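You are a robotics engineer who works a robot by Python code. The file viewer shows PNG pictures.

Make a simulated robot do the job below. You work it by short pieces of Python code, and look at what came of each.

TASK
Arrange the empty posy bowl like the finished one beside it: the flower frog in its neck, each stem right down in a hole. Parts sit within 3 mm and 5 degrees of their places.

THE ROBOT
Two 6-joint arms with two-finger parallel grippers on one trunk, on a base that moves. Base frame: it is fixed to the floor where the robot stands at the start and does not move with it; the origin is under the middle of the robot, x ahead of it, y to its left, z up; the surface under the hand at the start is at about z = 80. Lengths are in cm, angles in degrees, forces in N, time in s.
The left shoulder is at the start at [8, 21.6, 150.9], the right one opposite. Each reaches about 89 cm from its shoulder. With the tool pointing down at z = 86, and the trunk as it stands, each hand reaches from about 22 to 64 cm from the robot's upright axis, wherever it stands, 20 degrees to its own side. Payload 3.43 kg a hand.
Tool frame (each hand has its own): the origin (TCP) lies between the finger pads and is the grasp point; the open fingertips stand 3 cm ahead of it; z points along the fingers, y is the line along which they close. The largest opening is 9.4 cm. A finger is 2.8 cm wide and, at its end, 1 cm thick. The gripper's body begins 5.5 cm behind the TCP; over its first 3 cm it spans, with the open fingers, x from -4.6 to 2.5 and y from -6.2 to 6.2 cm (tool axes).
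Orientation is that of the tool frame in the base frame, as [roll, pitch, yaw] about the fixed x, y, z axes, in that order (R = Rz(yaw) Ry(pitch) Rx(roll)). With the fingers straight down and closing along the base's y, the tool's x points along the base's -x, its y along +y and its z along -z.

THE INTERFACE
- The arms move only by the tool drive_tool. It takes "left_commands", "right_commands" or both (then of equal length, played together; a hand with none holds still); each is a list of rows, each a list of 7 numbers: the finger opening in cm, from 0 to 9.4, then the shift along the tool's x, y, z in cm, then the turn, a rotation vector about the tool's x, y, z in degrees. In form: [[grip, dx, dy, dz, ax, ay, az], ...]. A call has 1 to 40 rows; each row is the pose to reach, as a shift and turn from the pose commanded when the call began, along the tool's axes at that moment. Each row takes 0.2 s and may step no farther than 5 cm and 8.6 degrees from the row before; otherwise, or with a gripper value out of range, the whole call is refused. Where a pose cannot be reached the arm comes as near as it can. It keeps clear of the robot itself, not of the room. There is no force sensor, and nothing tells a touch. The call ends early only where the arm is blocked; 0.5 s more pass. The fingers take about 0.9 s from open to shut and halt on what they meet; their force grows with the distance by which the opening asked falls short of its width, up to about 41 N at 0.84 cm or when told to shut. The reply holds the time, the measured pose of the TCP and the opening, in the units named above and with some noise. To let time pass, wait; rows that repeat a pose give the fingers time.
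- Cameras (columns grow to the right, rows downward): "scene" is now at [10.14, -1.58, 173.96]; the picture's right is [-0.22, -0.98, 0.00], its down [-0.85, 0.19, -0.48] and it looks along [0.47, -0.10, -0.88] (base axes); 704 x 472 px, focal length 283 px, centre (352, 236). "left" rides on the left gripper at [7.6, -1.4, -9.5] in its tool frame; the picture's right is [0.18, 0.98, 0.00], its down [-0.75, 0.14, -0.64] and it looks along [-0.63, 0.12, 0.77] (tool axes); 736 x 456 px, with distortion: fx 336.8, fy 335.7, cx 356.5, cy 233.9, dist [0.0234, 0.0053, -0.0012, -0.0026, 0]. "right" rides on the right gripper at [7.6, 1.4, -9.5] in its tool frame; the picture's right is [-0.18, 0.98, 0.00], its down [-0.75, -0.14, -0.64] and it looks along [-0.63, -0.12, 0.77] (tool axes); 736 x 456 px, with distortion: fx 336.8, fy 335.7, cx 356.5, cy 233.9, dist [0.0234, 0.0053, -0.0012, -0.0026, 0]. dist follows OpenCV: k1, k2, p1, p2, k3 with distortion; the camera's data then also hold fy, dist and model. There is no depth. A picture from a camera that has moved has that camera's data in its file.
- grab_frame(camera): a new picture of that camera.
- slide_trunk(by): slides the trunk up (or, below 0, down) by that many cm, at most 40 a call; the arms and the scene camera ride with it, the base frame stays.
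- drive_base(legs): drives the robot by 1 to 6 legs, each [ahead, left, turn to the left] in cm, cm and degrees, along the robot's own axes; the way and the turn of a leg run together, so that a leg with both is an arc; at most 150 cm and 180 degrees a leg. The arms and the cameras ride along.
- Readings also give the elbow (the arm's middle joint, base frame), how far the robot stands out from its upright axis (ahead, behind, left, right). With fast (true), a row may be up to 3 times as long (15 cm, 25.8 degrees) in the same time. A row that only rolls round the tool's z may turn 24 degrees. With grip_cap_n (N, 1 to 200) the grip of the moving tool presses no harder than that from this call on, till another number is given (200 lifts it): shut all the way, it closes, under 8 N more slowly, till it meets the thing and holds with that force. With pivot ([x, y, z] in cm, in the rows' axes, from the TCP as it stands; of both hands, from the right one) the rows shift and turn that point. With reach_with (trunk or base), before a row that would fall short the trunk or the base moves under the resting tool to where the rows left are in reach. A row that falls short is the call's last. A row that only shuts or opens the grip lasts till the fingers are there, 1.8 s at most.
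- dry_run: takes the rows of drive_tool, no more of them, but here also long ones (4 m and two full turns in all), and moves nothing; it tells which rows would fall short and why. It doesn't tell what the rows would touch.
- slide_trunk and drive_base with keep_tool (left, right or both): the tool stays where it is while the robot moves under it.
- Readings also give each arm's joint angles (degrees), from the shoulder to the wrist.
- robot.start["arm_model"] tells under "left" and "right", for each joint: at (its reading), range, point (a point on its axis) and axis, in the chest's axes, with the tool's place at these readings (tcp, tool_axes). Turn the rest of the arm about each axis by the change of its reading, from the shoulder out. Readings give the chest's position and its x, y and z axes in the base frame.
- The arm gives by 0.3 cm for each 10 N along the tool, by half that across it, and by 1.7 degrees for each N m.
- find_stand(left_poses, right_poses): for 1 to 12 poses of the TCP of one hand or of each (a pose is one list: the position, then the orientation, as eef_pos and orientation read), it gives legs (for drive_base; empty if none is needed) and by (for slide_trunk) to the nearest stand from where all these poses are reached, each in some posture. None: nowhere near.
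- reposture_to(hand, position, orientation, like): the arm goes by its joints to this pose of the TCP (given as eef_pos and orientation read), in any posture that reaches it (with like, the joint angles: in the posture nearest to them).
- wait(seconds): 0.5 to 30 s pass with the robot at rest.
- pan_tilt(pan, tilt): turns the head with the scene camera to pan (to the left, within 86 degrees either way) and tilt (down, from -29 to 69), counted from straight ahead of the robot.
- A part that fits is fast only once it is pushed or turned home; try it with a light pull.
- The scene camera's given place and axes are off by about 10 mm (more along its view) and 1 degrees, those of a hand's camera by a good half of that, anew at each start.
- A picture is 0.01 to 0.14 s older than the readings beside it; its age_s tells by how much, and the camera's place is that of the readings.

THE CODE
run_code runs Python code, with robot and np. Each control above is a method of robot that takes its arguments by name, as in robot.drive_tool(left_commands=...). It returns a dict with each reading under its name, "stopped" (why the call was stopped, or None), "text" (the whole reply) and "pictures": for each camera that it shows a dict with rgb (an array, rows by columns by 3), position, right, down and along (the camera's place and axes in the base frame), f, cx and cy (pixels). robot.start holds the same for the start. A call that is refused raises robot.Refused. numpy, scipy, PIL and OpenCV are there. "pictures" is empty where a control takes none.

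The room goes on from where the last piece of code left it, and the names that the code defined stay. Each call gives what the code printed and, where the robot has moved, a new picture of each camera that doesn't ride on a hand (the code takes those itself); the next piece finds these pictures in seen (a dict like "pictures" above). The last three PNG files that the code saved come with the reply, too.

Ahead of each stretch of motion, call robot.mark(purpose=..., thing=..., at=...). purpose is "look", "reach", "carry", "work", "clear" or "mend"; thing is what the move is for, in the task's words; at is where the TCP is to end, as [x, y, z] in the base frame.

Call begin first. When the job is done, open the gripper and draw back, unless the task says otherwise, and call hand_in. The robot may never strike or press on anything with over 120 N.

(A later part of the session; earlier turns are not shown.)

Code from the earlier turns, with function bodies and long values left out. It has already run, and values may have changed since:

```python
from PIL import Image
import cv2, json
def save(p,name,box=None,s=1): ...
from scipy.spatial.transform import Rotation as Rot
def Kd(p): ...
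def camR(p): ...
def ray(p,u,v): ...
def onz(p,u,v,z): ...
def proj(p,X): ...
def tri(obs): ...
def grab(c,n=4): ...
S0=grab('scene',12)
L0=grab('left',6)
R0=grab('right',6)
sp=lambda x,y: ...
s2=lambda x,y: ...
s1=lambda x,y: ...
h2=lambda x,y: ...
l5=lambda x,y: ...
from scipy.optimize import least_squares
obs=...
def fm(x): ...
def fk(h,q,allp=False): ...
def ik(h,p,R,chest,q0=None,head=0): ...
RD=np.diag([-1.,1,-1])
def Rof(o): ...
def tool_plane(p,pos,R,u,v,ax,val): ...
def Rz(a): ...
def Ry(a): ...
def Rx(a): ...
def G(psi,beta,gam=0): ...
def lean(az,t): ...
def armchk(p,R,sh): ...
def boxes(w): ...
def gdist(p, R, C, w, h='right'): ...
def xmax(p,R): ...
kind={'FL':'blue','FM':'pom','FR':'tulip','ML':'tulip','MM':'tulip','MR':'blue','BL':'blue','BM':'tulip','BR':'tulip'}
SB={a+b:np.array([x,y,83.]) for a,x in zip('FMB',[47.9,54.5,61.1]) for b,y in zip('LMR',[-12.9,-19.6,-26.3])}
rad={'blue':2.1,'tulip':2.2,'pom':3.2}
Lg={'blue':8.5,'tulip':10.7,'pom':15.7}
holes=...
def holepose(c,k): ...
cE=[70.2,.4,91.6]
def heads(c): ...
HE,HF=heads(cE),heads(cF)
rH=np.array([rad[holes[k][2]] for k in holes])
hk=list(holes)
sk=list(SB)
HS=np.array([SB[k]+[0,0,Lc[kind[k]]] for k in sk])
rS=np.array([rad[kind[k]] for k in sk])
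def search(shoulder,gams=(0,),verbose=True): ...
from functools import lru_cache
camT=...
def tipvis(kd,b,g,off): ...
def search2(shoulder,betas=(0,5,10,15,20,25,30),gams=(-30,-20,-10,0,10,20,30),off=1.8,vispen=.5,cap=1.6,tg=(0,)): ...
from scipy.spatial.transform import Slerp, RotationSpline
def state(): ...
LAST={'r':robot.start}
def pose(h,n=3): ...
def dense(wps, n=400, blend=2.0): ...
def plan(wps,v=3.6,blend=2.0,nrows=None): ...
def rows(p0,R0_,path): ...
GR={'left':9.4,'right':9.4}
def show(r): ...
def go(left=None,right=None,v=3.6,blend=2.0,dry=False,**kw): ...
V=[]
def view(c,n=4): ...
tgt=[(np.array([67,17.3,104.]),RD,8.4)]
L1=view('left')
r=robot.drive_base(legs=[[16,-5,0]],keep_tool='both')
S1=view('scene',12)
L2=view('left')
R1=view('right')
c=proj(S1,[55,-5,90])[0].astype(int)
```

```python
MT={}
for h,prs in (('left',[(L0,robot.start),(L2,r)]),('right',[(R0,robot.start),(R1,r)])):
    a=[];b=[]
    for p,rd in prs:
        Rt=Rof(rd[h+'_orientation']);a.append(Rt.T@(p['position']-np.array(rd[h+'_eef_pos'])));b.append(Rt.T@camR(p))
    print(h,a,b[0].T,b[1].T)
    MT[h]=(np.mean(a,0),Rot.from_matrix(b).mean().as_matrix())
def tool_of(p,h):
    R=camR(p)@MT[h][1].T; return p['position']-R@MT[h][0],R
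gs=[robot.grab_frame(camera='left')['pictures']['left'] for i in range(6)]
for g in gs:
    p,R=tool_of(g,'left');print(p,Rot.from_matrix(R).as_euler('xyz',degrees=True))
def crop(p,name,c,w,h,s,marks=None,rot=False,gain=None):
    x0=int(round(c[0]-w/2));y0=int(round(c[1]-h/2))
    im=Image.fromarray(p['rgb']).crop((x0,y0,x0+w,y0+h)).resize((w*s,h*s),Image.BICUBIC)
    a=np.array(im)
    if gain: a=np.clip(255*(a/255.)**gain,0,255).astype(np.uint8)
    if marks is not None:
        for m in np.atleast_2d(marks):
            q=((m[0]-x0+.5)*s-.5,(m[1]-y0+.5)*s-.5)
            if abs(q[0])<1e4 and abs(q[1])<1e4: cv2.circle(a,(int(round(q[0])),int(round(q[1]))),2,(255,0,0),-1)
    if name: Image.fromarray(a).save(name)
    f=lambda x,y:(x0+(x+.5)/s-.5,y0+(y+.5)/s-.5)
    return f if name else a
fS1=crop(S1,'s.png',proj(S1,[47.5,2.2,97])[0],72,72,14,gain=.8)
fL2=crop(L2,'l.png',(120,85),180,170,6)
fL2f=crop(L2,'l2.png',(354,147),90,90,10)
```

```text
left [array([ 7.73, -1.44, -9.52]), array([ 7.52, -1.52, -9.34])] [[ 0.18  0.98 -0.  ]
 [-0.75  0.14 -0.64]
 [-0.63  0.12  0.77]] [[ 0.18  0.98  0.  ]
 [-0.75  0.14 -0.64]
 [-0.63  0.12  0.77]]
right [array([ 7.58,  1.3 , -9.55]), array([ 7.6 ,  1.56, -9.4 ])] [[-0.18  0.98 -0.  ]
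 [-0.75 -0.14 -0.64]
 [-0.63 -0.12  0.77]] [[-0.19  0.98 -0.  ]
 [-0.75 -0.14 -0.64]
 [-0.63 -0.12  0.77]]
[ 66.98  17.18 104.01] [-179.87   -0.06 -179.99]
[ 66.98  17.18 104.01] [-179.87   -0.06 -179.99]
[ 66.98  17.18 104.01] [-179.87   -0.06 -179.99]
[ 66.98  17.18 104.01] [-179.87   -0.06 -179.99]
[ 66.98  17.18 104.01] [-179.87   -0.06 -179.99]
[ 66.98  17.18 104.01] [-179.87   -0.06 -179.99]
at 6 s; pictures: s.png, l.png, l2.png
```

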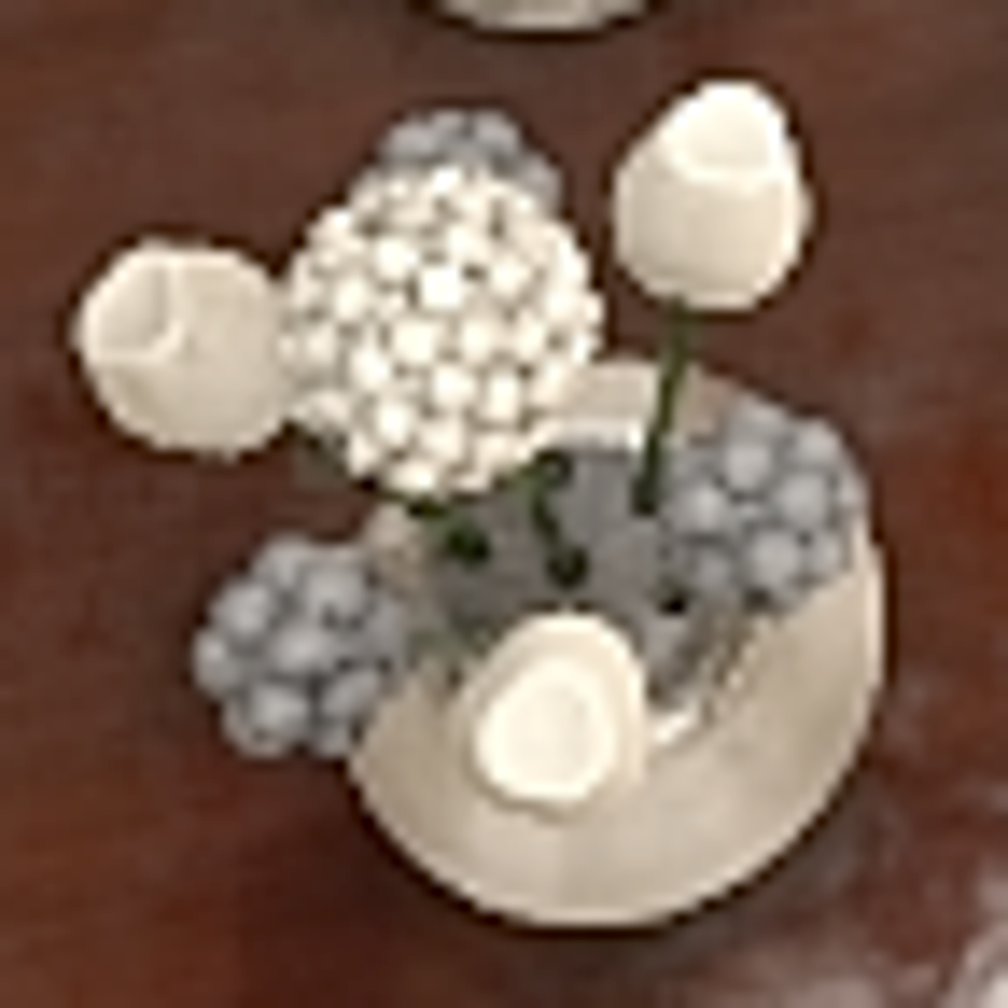

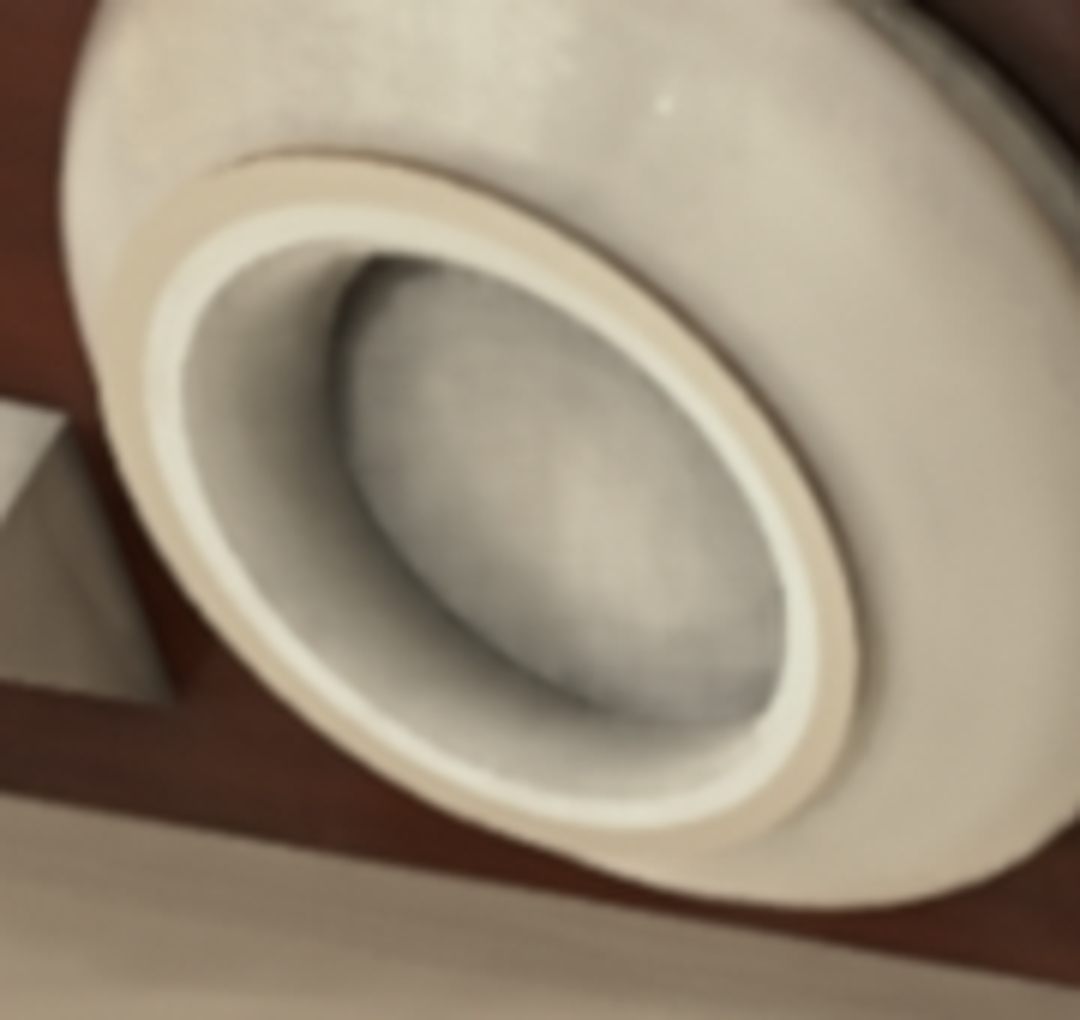

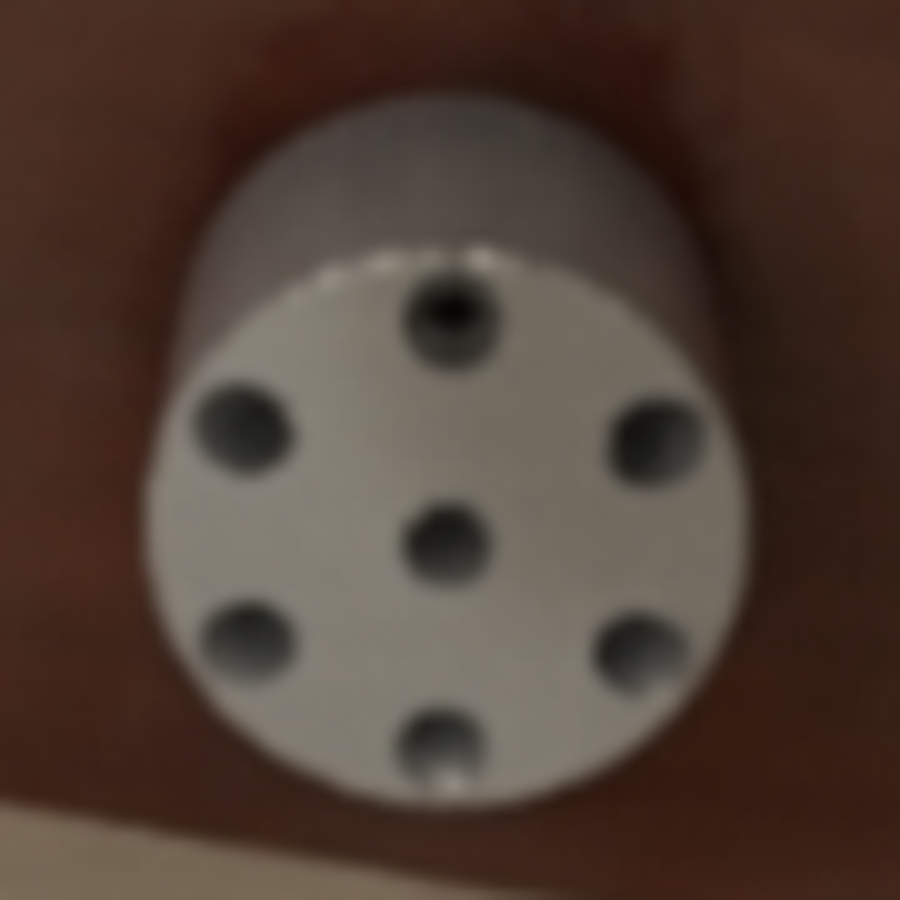

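```python
from scipy.ndimage import map_coordinates, gaussian_filter
MT['left']=(np.array([7.6,-1.43,-9.5]),MT['left'][1]);MT['right']=(np.array([7.6,1.43,-9.5]),MT['right'][1])
def pose(h,n=1):
    p,R=tool_of(robot.grab_frame(camera=h)['pictures'][h],h); return p,R,LAST['r'][h+'_opening']
for p in (L0,L1,L2,R0,R1): p['tp'],p['tR']=tool_of(p,p['cam'])
CAL={'left':np.zeros(6),'right':np.zeros(6),'scene':np.zeros(6)}
def cal(p,c=None):
    # corrected camera: shift (cm) and turn (deg) in the camera's own axes
    c=CAL[p['cam']] if c is None else c
    R=camR(p); q={k:p[k] for k in('f','cx','cy','fy','dist','cam','rgb') if k in p}
    q['position']=p['position']+R@c[:3]; R2=R@Rot.from_rotvec(np.radians(c[3:])).as_matrix()
    q['right'],q['down'],q['along']=R2.T; return q
def gray(p):
    if 'g' not in p: p['g']=gaussian_filter(p['rgb'].astype(float),(0.5,0.5,0))
    return p['g']
def circ(c,r,R=np.eye(3),n=48,a0=0,a1=360):
    a=np.radians(np.linspace(a0,a1,n,endpoint=False)); return np.array(c)+r*(np.c_[np.cos(a),np.sin(a),0*a]@R.T)
def edges(p,uv,nrm,sign,w=2.5,thr=3,ch=None):
    g=gray(p); g=g.mean(2) if ch is None else g@np.array(ch,float)
    t=np.arange(-w-.5,w+.51,.1); out=[];ok=[]
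    for q,n in zip(uv,nrm):
        pr=map_coordinates(g,[q[1]+t*n[1],q[0]+t*n[0]],order=3 if False else 1,mode='nearest')
        d=(pr[10:]-pr[:-10]); d=d*sign if sign else np.abs(d); tt=t[5:-5]
        d=np.convolve(d,np.ones(5)/5,'same'); i=d.argmax()
        lo=i;hi=i
        while lo>0 and d[lo-1]>.6*d[i]: lo-=1
        while hi<len(d)-1 and d[hi+1]>.6*d[i]: hi+=1
        wv=d[lo:hi+1]-.6*d[i]; tc=(tt[lo:hi+1]*wv).sum()/max(wv.sum(),1e-9) if d[i]>0 else 0
        out.append(q+tc*n); ok.append(d[i]>thr and 2<i<len(d)-3 and 1<q[0]<g.shape[1]-2 and 1<q[1]<g.shape[0]-2)
    return np.array(out),np.array(ok)
def circ_edges(p,c,r,sign,R=np.eye(3),n=48,a0=0,a1=360,w=2.5,thr=3,ch=None,pc=None):
    pc=pc or cal(p); uv=proj(pc,circ(c,r,R,n,a0,a1)); u2=proj(pc,circ(c,r,R,n,a0+.5,a1+.5)); uo=proj(pc,circ(c,r*1.01,R,n,a0,a1))
    t=u2-uv; nr=np.c_[t[:,1],-t[:,0]]; nr/=np.linalg.norm(nr,axis=1)[:,None]; nr*=np.sign((nr*(uo-uv)).sum(1))[:,None]
    e,ok=edges(p,uv,nr,sign,w,thr,ch); return e[ok]
def rays(p,uv):
    K,d=Kd(p); x=cv2.undistortPoints(np.array(uv,float).reshape(-1,1,2),K,d).reshape(-1,2)
    r=np.c_[x,np.ones(len(x))]@camR(p).T; return np.array(p['position'],float),r/np.linalg.norm(r,axis=1)[:,None]
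def circ_res(pc,uv,c,r,R=np.eye(3)):
    o,d=rays(pc,uv); o=R.T@(o-np.array(c)); d=d@R; s=-o[2]/d[:,2]; X=o+d*s[:,None]
    return (np.hypot(X[:,0],X[:,1])-r)*pc['f']/s
def fit_circle(p,c,r,sign,it=3,**k):
    x=np.array([c[0],c[1],r]);R=k.get('R',np.eye(3))
    for i in range(it):
        e=circ_edges(p,[x[0],x[1],c[2]],x[2],sign,**k)
        s=least_squares(lambda y:circ_res(cal(p),e,[y[0],y[1],c[2]],y[2],R),x,loss='soft_l1',f_scale=.3);x=s.x
    return x,e,np.std(s.fun)
FE={}
for nm,p,f in (('L0',L0,l5(1182,707)),('L1',L1,fL2f(446,545)),('L2',L2,fL2f(446,545))):
    c=onz(p,*f,84); x,e,sd=fit_circle(p,c,2.9,-1); print(nm,'top',x,len(e),sd); FE[nm,'top']=e
    for k in range(7):
        hc=np.array([x[0],x[1],84])+(2.19*Rz(9+60*k)[:,0] if k<6 else 0)
        y,e,sd=fit_circle(p,hc,.42,1,n=20,w=1.8); FE[nm,k]=e
        print('   ',k,y,np.hypot(*(y[:2]-x[:2])).round(3),np.degrees(np.arctan2(*(y[:2]-x[:2])[::-1])).round(1),len(e),sd.round(2))
for z in (87,88,89,90):
    for nm,p,pts in (('L0',L0,[l5(*q) for q in [(190,400),(290,296),(420,345),(515,490),(410,612),(260,540)]]),('L2',L2,[fL2(*q) for q in [(183,380),(335,238),(560,302),(730,480),(786,650),(620,800),(400,718),(240,545)]])):
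        s=least_squares(lambda y:circ_res(p,pts,[y[0],y[1],z],y[2]),[70,0,3]); print(z,nm,s.x,np.std(s.fun).round(2))
```

```text
L0 top [73.97 18.26  2.89] 48 0.19627150127426984
    0 [76.12 18.6   0.39] 2.169 9.0 19 0.42
    1 [74.76 20.28  0.39] 2.167 68.8 18 0.32
    2 [72.63 19.98  0.41] 2.185 128.0 20 0.1
    3 [71.84 17.94  0.38] 2.154 -171.5 20 0.18
    4 [73.2  16.23  0.41] 2.169 -110.8 20 0.05
    5 [75.34 16.59  0.39] 2.158 -50.8 20 0.23
    6 [74.01 18.27  0.38] 0.037 10.6 20 0.09
L1 top [74.06 18.09  2.88] 48 0.20896095617976945
    0 [76.24 18.43  0.43] 2.207 8.8 17 0.23
    1 [74.86 20.12  0.41] 2.184 68.7 20 0.38
    2 [72.7  19.83  0.43] 2.207 128.0 20 0.12
    3 [71.91 17.76  0.44] 2.173 -171.2 20 0.12
    4 [73.28 16.04  0.43] 2.193 -110.8 20 0.1
    5 [75.44 16.4   0.43] 2.18 -50.8 20 0.17
    6 [74.09 18.1   0.41] 0.027 12.1 20 0.07
L2 top [74.07 18.1   2.88] 48 0.1826179834561212
    0 [76.22 18.42  0.4 ] 2.179 8.5 19 0.46
    1 [74.86 20.13  0.42] 2.179 68.5 20 0.37
    2 [72.71 19.84  0.43] 2.205 128.0 20 0.13
    3 [71.92 17.76  0.43] 2.171 -171.0 20 0.12
    4 [73.29 16.04  0.44] 2.198 -110.7 20 0.1
    5 [75.44 16.41  0.42] 2.181 -50.9 20 0.17
    6 [74.09 18.11  0.41] 0.028 13.5 20 0.1
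87 L0 [70.65 -0.03  3.11] 0.66
87 L2 [70.73 -0.54  3.23] 0.51
88 L0 [70.26  0.34  3.02] 0.66
88 L2 [70.3   0.08  3.11] 0.51
89 L0 [69.87  0.72  2.94] 0.66
89 L2 [69.87  0.69  2.98] 0.51
90 L0 [69.48  1.09  2.85] 0.66
90 L2 [69.44  1.31  2.86] 0.51
at 6 s; pictures: none, as the robot has not moved
```

```python
pts=[fL2(*q) for q in [(345,300),(340,400),(372,510),(420,590),(520,672),(600,708),(690,722)]]
s=least_squares(lambda y:circ_res(L2,pts,[69.85,.72,y[0]],2.97),[86]);print('floor',s.x,s.fun)
s=least_squares(lambda y:circ_res(L2,pts,[y[1],y[2],y[0]],2.97),[86,70,.7]);print('floor',s.x,s.fun)
pts=[fL2f(*q) for q in [(450,88),(350,108),(270,160),(550,110),(640,170)]]
s=least_squares(lambda y:circ_res(L2,pts,[74.07,18.1,y[0]],2.88),[80]);print('frog bottom',s.x,s.fun)
s6=lambda x,y:(216+(x+.5)/6-.5,203+(y+.5)/6-.5)
o1=[('pom',None,(440,332)),('tulip',180,(557,712)),('tulip',60,(185,347)),('tulip',-60,(712,200)),('blue',120,(300,648)),('blue',-120,(762,508)),('blue',0,(458,212))]
oh=[(None,(566,567)),(60,(468,547)),(-60,(645,500)),(-120,(675,600)),(0,(552,468))]
def fm(x):
    cx,cy,zt,tl,az,lb,lt,lp=x; r=[]; LL=dict(blue=lb,tulip=lt,pom=lp)
    for S,f,ob in((S0,s1,obs),(S1,fS1,o1)):
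        for k,a,uv in ob:
            X=np.array([cx,cy,zt+LL[k]]) if a is None else np.array([cx,cy,zt])+2.19*Rz(a+az)[:,0]+LL[k]*lean(a+az,tl)[:,2]
            r+=list(proj(S,X)[0]-f(*uv))
    for a,uv in oh: r+=list(proj(S1,np.array([cx,cy,zt])+(0 if a is None else 2.19*Rz(a+az)[:,0]))[0]-fS1(*uv))
    r+=[(lp-lb-7.2)*2,(lt-lb-2.7)*2]
    return np.array(r)
s=least_squares(fm,[47,3,90,20,5,9,12,16]);print(s.x,s.fun)
print('scene check: neck',tri([(S0,*s1(348,186)),(S1,*s6(523,303))]),onz(S1,*s6(523,303),89.1),'frog',onz(S1,*s6(229,350),84),onz(S0,*sp(224,254),84))
print('stand',[onz(S1,*s6(*q),83) for q in [(972,632),(1092,602),(826,541),(913,405),(1024,384),(756,401),(1050,341),(1141,628),(822,709)]])
print('table',[onz(S1,*s6(*q),80) for q in [(100,322),(1300,78),(1320,765),(1060,822)]],[onz(S0,*sp(*q),80) for q in [(55,785),(1060,565)]])
print('stand R',[onz(R1,*h2(*q),83) for q in [(992,177),(1190,142),(1408,102),(1324,290),(932,118),(918,497)]])
```

```text
floor [86.8] [-1.76 -1.94 -0.43  1.24  1.26  0.67 -0.3 ]
floor [84.64 70.98 -0.67] [ 0.69 -0.88 -0.51  0.63  0.41  0.01 -0.35]
frog bottom [80.13] [ 0.39  0.06 -0.5   0.09 -0.26]
[48.44  2.13 88.06 16.29  4.46 10.31 12.88 17.65] [ 0.39  0.37  0.49 -0.27  0.79 -0.24  0.68 -0.01  0.8   0.2   0.09  0.38 -0.55  0.09 -0.69  0.65  0.04 -0.09 -0.46 -0.37 -0.1  -0.08 -0.52  0.07
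 -0.86 -0.55  0.37  0.24  0.39  0.01  0.07 -0.33 -0.4  -0.44 -0.22  0.32  0.27 -0.26]
scene check: neck (array([71.63,  1.17, 84.09]), [np.float64(0.19222307412862735), np.float64(0.19222307412861447)]) [69.02  0.56 89.1 ] frog [72.3  17.94 84.  ] [72.25 18.28 84.  ]
stand [array([ 47.49, -19.8 ,  83.  ]), array([ 47.65, -26.56,  83.  ]), array([ 54.09, -13.25,  83.  ]), array([ 60.83, -19.88,  83.  ]), array([ 60.7 , -26.45,  83.  ]), array([ 63.03, -11.14,  83.  ]), array([ 62.98, -28.68,  83.  ]), array([ 45.73, -28.71,  83.  ]), array([ 45.29, -11.06,  83.  ])]
table [array([77.94, 26.59, 80.  ]), array([ 78.81, -50.78,  80.  ]), array([ 37.29, -36.52,  80.  ]), array([ 37.52, -22.15,  80.  ])] [array([36.71, 32.62, 80.  ]), array([ 36.76, -35.77,  80.  ])]
stand R [array([ 48.26, -26.4 ,  83.  ]), array([ 48.42, -19.52,  83.  ]), array([ 48.6 , -12.66,  83.  ]), array([ 55.59, -12.65,  83.  ]), array([ 45.79, -28.65,  83.  ]), array([ 64.33, -28.99,  83.  ])]
at 6 s; pictures: none, as the robot has not moved
```

```python
print(go(left=[(np.array([74.05,18.1,90.5]),RD,7.6),(np.array([74.05,18.1,85.6]),RD,7.6)],dry=True))
robot.mark(purpose='reach',thing='flower frog',at=[74.05,18.1,85.6])
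r=go(left=[(np.array([73.6,18.1,95.]),RD,7.6),(np.array([74.05,18.1,90.5]),RD,7.6)])
L3=view('left');print(L3['tp'],r['chest position']);save(L3,'l.png',None,2)
```

```text
every row is in reach
t 7.8 stopped None
left [74.11, 18.13, 90.85] [-179.7, -0.1, -180.0] 7.6 [2.1, 26.1, 0.0, 54.9, 0.2, -81.0, -2.1]
right [46.12, -36.8, 100.11] [-180.0, -0.1, -180.0] 9.42 [24.5, -17.2, 0.0, 123.5, 0.0, -106.3, -24.5]
[74.   18.15 90.75] [15.93, -5.05, 150.7]
at 8 s; pictures: scene, l.png
```

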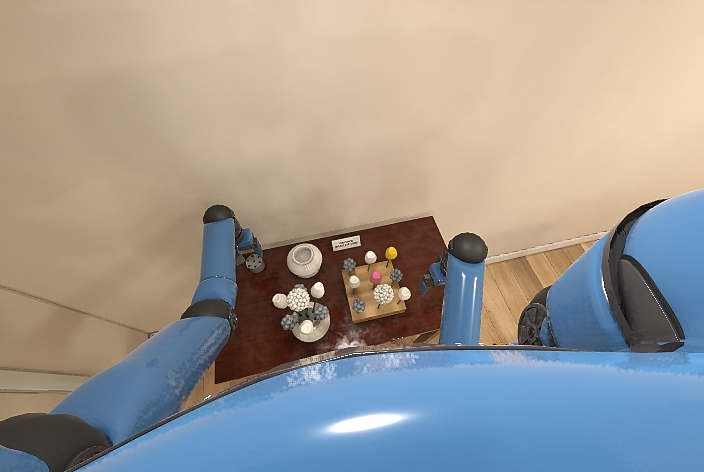

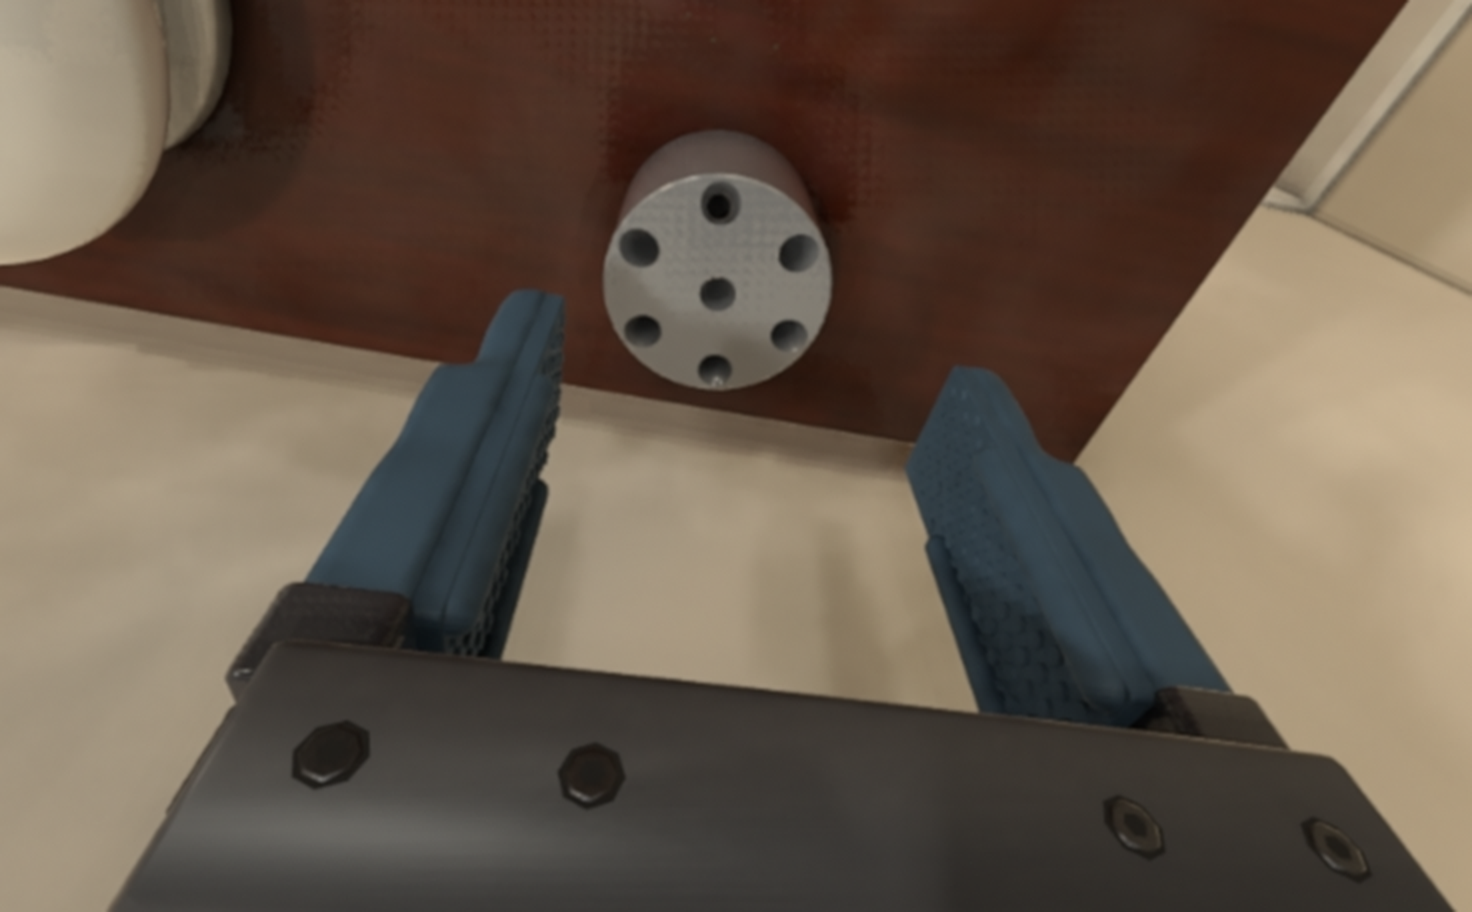

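```python
c=onz(L3,*h2(717,293),84); x,e,sd=fit_circle(L3,c,2.9,-1,w=4); print('top',x,len(e),sd); FE['L3','top']=e
for k in range(7):
    hc=np.array([x[0],x[1],84])+(2.19*Rz(9+60*k)[:,0] if k<6 else 0)
    y,e,sd=fit_circle(L3,hc,.42,1,n=20,w=2.2); FE['L3',k]=e
    print('   ',k,y,np.hypot(*(y[:2]-x[:2])).round(3),np.degrees(np.arctan2(*(y[:2]-x[:2])[::-1])).round(1),len(e),sd.round(2))
NE={}
for nm,p in(('L0',L0),('L1',L1),('L2',L2)):
    x,e,sd=fit_circle(p,[69.85,.72,89.1],2.97,1,w=2,thr=6);print(nm,'neck',x,len(e),sd);NE[nm]=e
VW=dict(L0=L0,L1=L1,L2=L2,L3=L3)
# fingertip inner corners (camera side, far side) in the left picture
FT=[(9.38,[(514,287),(516,410)],[(1000,374),(945,472)]),(7.6,[(563,295),None],[(955,366),(908,467)])]
def bres(x,pr=False):
    c=x[:6]; fc=x[6:9]; rf,rr,az,rh=x[9:13]; nc=x[13:16]; rn=x[16]; r=[]
    pc={k:cal(v,c) for k,v in VW.items()}
    for (nm,k),e in FE.items():
        if k=='top': r.append(circ_res(pc[nm],e,fc,rf))
        else: r.append(circ_res(pc[nm],e,fc+(rr*Rz(az+60*k)[:,0] if k<6 else 0),rh)*.7)
    for nm,e in NE.items(): r.append(circ_res(pc[nm],e,nc,rn))
    r=np.concatenate(r)*.5/.3
    fr=[]
    for (w,a,b),p in zip(FT,(L0,L3)):
        q=cal(p,c)
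        A=tool_plane(q,p['tp'],p['tR'],*h2(*a[0]),2,x[17]);Bq=tool_plane(q,p['tp'],p['tR'],*h2(*b[0]),2,x[17]);C=tool_plane(q,p['tp'],p['tR'],*h2(*b[1]),2,x[17])
        if pr: print(A,Bq,C)
        fr+=[(A[1]+Bq[1])/.1,(Bq[1]-A[1]-w)/.15,(Bq[0]+C[0])/.2,(A[0]-Bq[0])/.15]
    return np.r_[r,c[:3]/.35,c[3:]/.4,fr,(x[17]-2.85)/.15]
x0=np.r_[np.zeros(6),74.05,18.1,84,2.88,2.19,9,.42,69.85,.7,89.1,2.97,2.85]
s=least_squares(bres,x0,loss='soft_l1');print(s.x,np.std(s.fun));bres(s.x,True)
print(np.sqrt(np.diag(np.linalg.inv(s.jac.T@s.jac))))
fL3=crop(L3,'l.png',(359,135),130,145,8,gain=.7)
```

```text
top [73.95 18.2   2.94] 48 0.18118067931269025
    0 [76.21 18.56  0.47] 2.291 9.0 18 0.34
    1 [74.78 20.31  0.47] 2.264 68.6 20 0.57
    2 [72.54 19.98  0.48] 2.27 128.4 20 0.21
    3 [71.71 17.86  0.48] 2.267 -171.3 20 0.26
    4 [73.14 16.09  0.48] 2.262 -110.9 20 0.23
    5 [75.39 16.44  0.48] 2.276 -50.7 20 0.25
    6 [73.97 18.22  0.46] 0.028 29.5 20 0.11
L0 neck [69.8   0.77  2.99] 45 0.2752530499019815
L1 neck [69.87  0.72  3.01] 43 0.2562342859033876
L2 neck [69.87  0.74  3.01] 44 0.2501910584466547
[-0.84 -0.26  0.78  0.13  0.48 -1.1  73.83 17.37 84.4   2.74  2.1  10.05  0.43 70.44  0.2  88.72  2.97  2.75] 0.7363849691702422
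[ 1.19 -4.7   2.75] [1.31 4.75 2.75] [-1.29  4.76  2.75]
[ 1.22 -3.83  2.75] [1.3  3.8  2.75] [-1.32  3.9   2.75]
[0.04 0.13 0.23 0.02 0.07 0.29 0.13 0.05 0.25 0.01 0.01 0.33 0.   0.17 0.07 0.25 0.01 0.19]
at 8 s; pictures: l.png
```

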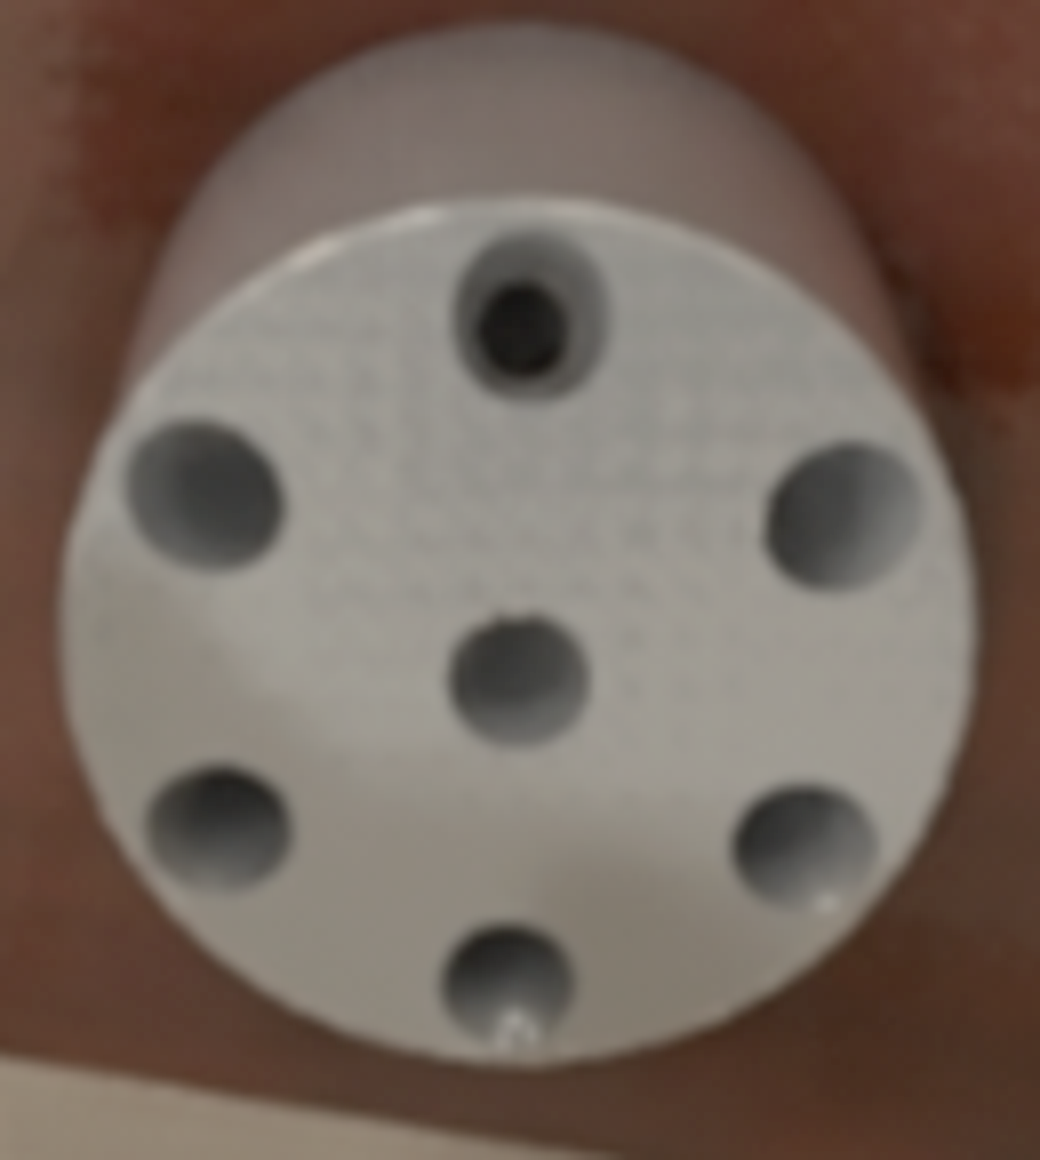

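```python
def nudge(q,d):
    q=dict(q); R=Rot.from_rotvec(np.radians(d[3:])).as_matrix()@camR(q); q['position']=q['position']+d[:3]; q['right'],q['down'],q['along']=R.T; return q
vn=list(VW)
def bres(x,pr=False):
    c=x[:6]; fc=x[6:9]; rf,rr,az,rh=x[9:13]; nc=x[13:16]; rn=x[16]; r=[]; b=x[18:21]; nu=x[21:].reshape(-1,6)
    pc={k:nudge(cal(v,c),nu[i]) for i,(k,v) in enumerate(VW.items())}
    for (nm,k),e in FE.items():
        if k=='top': r.append(circ_res(pc[nm],e,fc,rf)-b[0])
        else: r.append((circ_res(pc[nm],e,fc+(rr*Rz(az+60*k)[:,0] if k<6 else 0),rh)-b[1])*.5)
    for nm,e in NE.items(): r.append(circ_res(pc[nm],e,nc,rn)-b[2])
    r=np.concatenate(r)*.5/.3
    fr=[]
    for (w,a,bb),p in zip(FT,(L0,L3)):
        q=cal(p,c)
        A=tool_plane(q,p['tp'],p['tR'],*h2(*a[0]),2,x[17]);Bq=tool_plane(q,p['tp'],p['tR'],*h2(*bb[0]),2,x[17]);C=tool_plane(q,p['tp'],p['tR'],*h2(*bb[1]),2,x[17])
        if pr: print(A,Bq,C)
        fr+=[(A[1]+Bq[1])/.1,(Bq[1]-A[1]-w)/.15,(Bq[0]+C[0])/.2,(A[0]-Bq[0])/.15]
    return np.r_[r,c[:3]/.35,c[3:]/.4,fr,(x[17]-2.85)/.15,b/[.2,.6,.3],(nu/[.05,.05,.05,.07,.07,.07]).ravel()]
x0=np.r_[np.zeros(6),74.05,18.1,84,2.88,2.19,9,.42,69.85,.7,89.1,2.97,2.85,np.zeros(3+6*len(VW))]
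bres(x0,True)
s=least_squares(bres,x0,loss='soft_l1');print(s.x[:21],np.std(s.fun));print(s.x[21:].reshape(-1,6));bres(s.x,True)
print(np.sqrt(np.diag(np.linalg.inv(s.jac.T@s.jac)))[:21])
```

```text
[ 1.24 -4.17  2.85] [1.14 6.01 2.85] [-1.67  5.97  2.85]
[ 1.26 -3.24  2.85] [1.15 4.99 2.85] [-1.68  5.04  2.85]
[-0.8  -0.35  0.74  0.16  0.14 -0.07 73.79 17.36 84.21  2.72  2.12  8.93  0.48 70.28 -0.13 87.96  3.07  2.77  0.62 -0.72 -0.32] 0.36387881999722
[[ 0.04 -0.02 -0.01 -0.12 -0.02  0.03]
 [-0.02  0.03  0.01  0.05  0.01 -0.01]
 [-0.03  0.02  0.01  0.04  0.01 -0.01]
 [ 0.01 -0.02 -0.01 -0.01  0.   -0.01]]
[ 1.38 -4.7   2.77] [1.3  4.75 2.77] [-1.3   4.71  2.77]
[ 1.39 -3.83  2.77] [1.31 3.8  2.77] [-1.31  3.84  2.77]
[0.07 0.14 0.23 0.16 0.22 0.3  0.16 0.08 0.3  0.04 0.02 0.38 0.01 0.19 0.11 0.3  0.04 0.18 0.29 0.16 0.38]
at 8 s; pictures: none, as the robot has not moved
```

```python
CAL['left']=s.x[:6].copy(); XB=s.x.copy()
robot.mark(purpose='reach',thing='flower frog',at=[73.8,17.36,85.8])
r=go(left=[(np.array([73.8,17.36,88.3]),RD,7.2),(np.array([73.8,17.36,85.8]),RD,7.0)],v=2.5,blend=1)
L4=view('left');print(L4['tp'],Rot.from_matrix(L4['tR']).as_euler('xyz',degrees=True))
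crop(L4,'l.png',(370,200),300,240,4,marks=proj(cal(L4),circ(XB[6:9],2.78)))
```

```text
t 9.2 stopped None
left [74.1, 17.41, 86.83] [178.4, 0.5, -180.0] 7.12 [0.6, 30.7, 0.0, 39.1, -1.6, -69.4, 0.1]
right [45.82, -36.74, 99.97] [180.0, 0.2, 179.9] 9.42 [24.5, -17.2, 0.0, 123.4, 0.0, -106.2, -24.5]
[74.11 17.15 86.97] [ 178.4     0.59 -179.92]
at 9 s; pictures: scene, l.png
```

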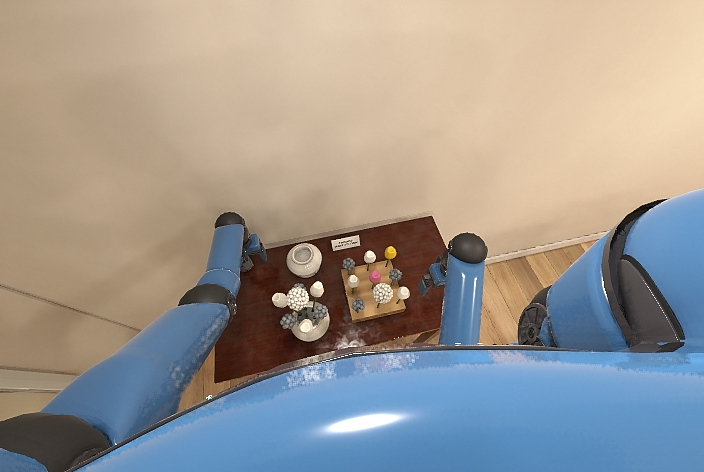

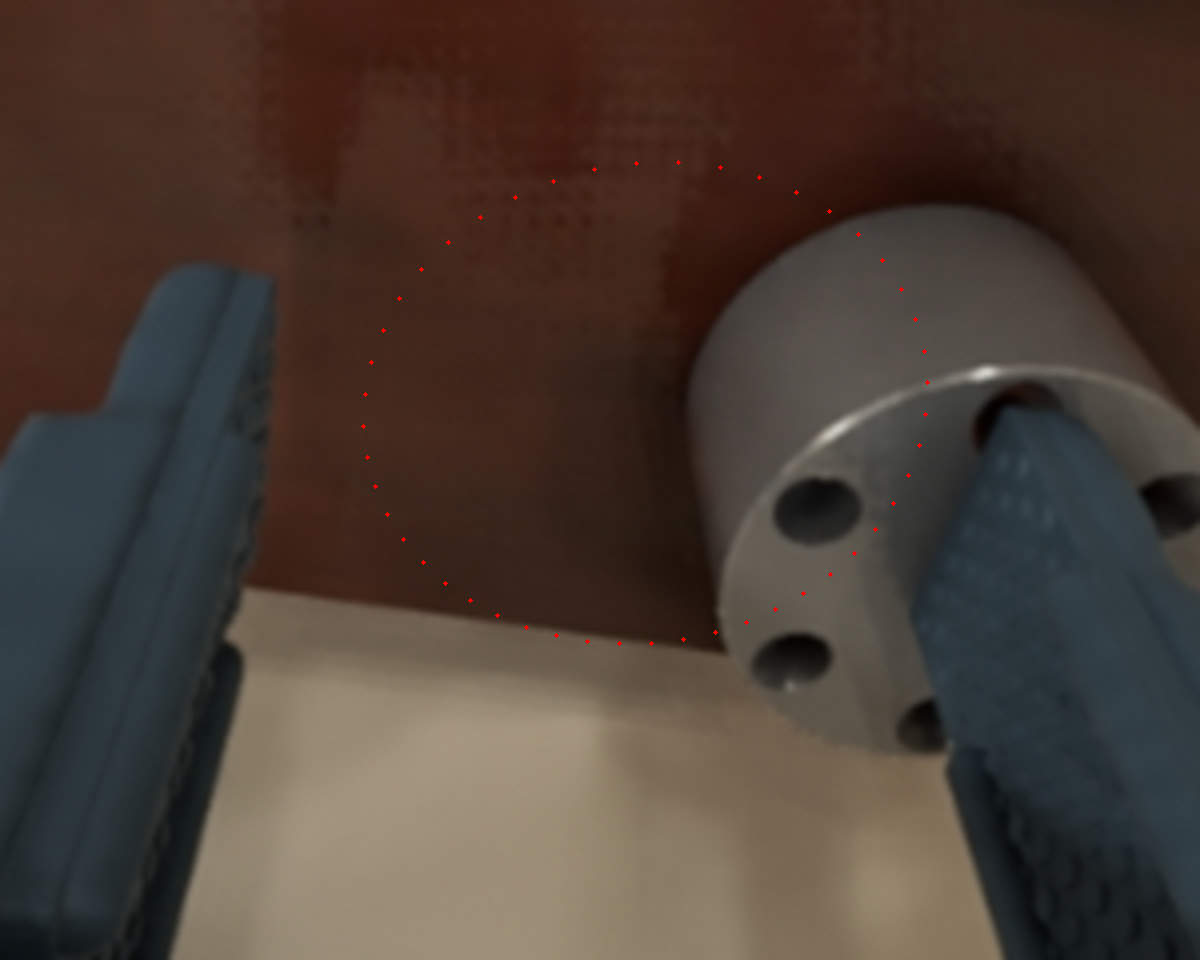

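```python
f4=lambda x,y:(220+(x+.5)/4-.5,80+(y+.5)/4-.5)
pc=cal(L4)
pts=[f4(*q) for q in [(985,372),(830,432),(745,535),(722,610),(770,708),(880,752),(1100,375),(1190,418)]]
s=least_squares(lambda y:circ_res(pc,pts,[y[0],y[1],84.2],y[2]),[75,21,2.8]);print(s.x,s.fun)
for q in [(817,510),(792,660),(925,725),(1175,505)]:
    d=onz(pc,*f4(*q),84.2)[:2]-s.x[:2];print(np.hypot(*d).round(2),np.degrees(np.arctan2(d[1],d[0])).round(1))
fc=s.x[:2].copy()
print(r['text'])
print('table edge now',onz(pc,*f4(250,588),80.2),'before',onz(cal(L3),*h2(570,385),80.2))
```

```text
[75.08 21.38  2.73] [-0.18  0.43 -0.91  0.59  0.37 -0.41 -0.17  0.28]
2.14 -109.0
2.15 -49.3
2.18 7.6
2.18 129.4
time: 9.2
left_eef_pos: [74.1, 17.41, 86.83]
left_orientation: [178.4, 0.5, -180.0]
left_opening: 7.12
left_joint angles: [0.6, 30.7, 0.0, 39.1, -1.6, -69.4, 0.1]
left_elbow: [45.77, 16.93, 121.4]
right_eef_pos: [45.82, -36.74, 99.97]
right_orientation: [180.0, 0.2, 179.9]
right_opening: 9.42
right_joint angles: [24.5, -17.2, 0.0, 123.4, 0.0, -106.2, -24.5]
right_elbow: [17.46, -23.64, 115.25]
left joints allow a turn about the tool's z of: [170.0, -170.0]
trunk travel left (down, up): [-84.0, 0.0]
robot x, y, heading: [15.7, -4.95, -0.0]
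stands out: [62.6, 37.1, 35.6, 38.0]
chest position: [15.45, -5.29, 150.85]
chest axes: [[1.0, -0.0008, 0.0032], [0.0008, 1.0, 0.0015], [-0.0032, -0.0015, 1.0]]
head pan, tilt: [-12.5, 61.1]
table edge now [79.82 13.22 80.2 ] before [79.81 13.52 80.2 ]
at 9 s; pictures: none, as the robot has not moved
```

```python
robot.mark(purpose='mend',thing='flower frog',at=[75.08,21.38,89.3])
# rows count from the commanded pose, which lies below the blocked one
p0=np.array([73.8,17.36,86.0]);path=plan([(p0,RD,7.0),(np.array([73.9,17.4,89.0]),RD,7.0),(np.array([75.08,21.38,89.3]),RD,8.0)],v=2.5,blend=.8)
r=robot.drive_tool(left_commands=rows(p0,RD,path));GR['left']=8.0;show(r)
L5=view('left');print(L5['tp'],Rot.from_matrix(L5['tR']).as_euler('xyz',degrees=True))
crop(L5,'l.png',(370,170),300,240,4,marks=proj(cal(L5),circ([*fc,84.2],2.75)))
```

```text
t 11.1 stopped None
left [75.08, 21.39, 88.99] [179.8, -0.1, 180.0] 7.98 [5.4, 30.9, 0.0, 43.5, -0.2, -74.5, -5.4]
right [46.22, -36.75, 100.05] [-180.0, 0.0, -179.9] 9.42 [24.5, -17.2, 0.0, 123.5, 0.0, -106.3, -24.5]
[75.07 21.4  88.9 ] [179.77  -0.15 179.96]
at 11 s; pictures: scene, l.png
```

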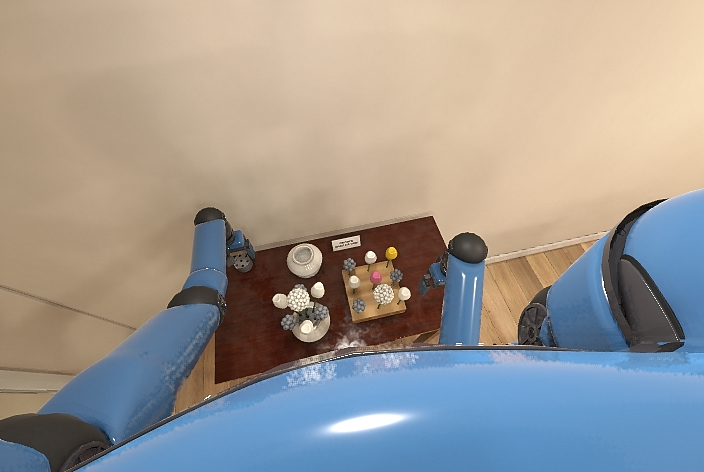

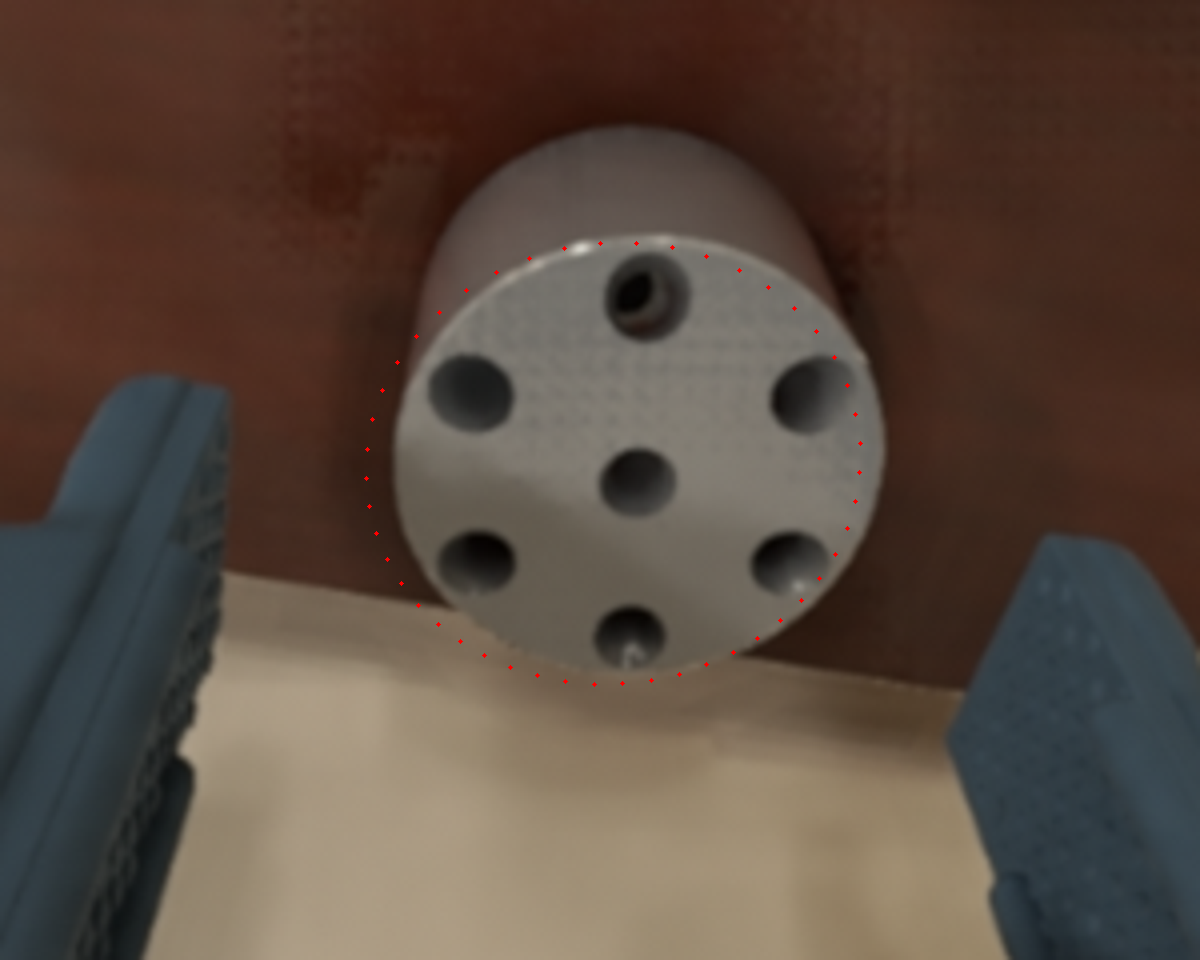

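```python
def fit_frog(p,c,z,az,R=np.eye(3),ks=range(7),rr=2.13,rh=.47,w=2.5,top=True,free_z=False,pr=True):
    x=np.array([c[0],c[1],z,az]); pc=cal(p)
    for it in range(4):
        E={k:circ_edges(p,x[:3]+(rr*R@Rz(x[3]+60*k)[:,0] if k<6 else 0),rh,1,R=R,n=20,w=w) for k in ks}
        def f(y):
            r=[circ_res(pc,e,y[:3]+(rr*R@Rz(y[3]+60*k)[:,0] if k<6 else 0),y[4],R) for k,e in E.items() if len(e)]
            return np.r_[np.concatenate(r),(y[2]-z)*(0.1 if free_z else 1000)]
        s=least_squares(f,np.r_[x,rh],loss='soft_l1',f_scale=.5); x=s.x[:4]
    if pr: print('frog',s.x,'sd',np.std(s.fun).round(2))
    return x
f5=lambda x,y:(220+(x+.5)/4-.5,50+(y+.5)/4-.5)
c=onz(cal(L5),*f5(638,482),84.2);x=fit_frog(L5,c,84.2,9);fit_frog(L5,c,84.2,9,free_z=True)
tg=np.array([x[0],x[1],85.75])
print(go(left=[(tg,RD,7.4)],dry=True))
robot.mark(purpose='reach',thing='flower frog',at=list(tg))
r=go(left=[(tg,RD,7.4)],v=2)
L6=view('left');print(L6['tp'],Rot.from_matrix(L6['tR']).as_euler('xyz',degrees=True))
crop(L6,'l.png',(370,200),300,240,4,marks=proj(cal(L6),circ([*x[:2],84.2],2.75)))
```

```text
frog [74.95 21.64 84.2  10.32  0.44] sd 0.4
frog [75.   21.66 84.09 10.36  0.45] sd 0.38
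every row is in reach
t 12.9 stopped None
left [74.95, 21.74, 85.87] [179.8, 0.3, -179.9] 7.43 [5.8, 35.5, 0.0, 28.8, -0.1, -64.1, -5.8]
right [46.2, -36.76, 100.05] [-180.0, 0.0, -179.9] 9.42 [24.5, -17.2, 0.0, 123.5, 0.0, -106.3, -24.5]
[74.88 21.61 85.75] [179.98   0.2  179.88]
at 13 s; pictures: scene, l.png
```

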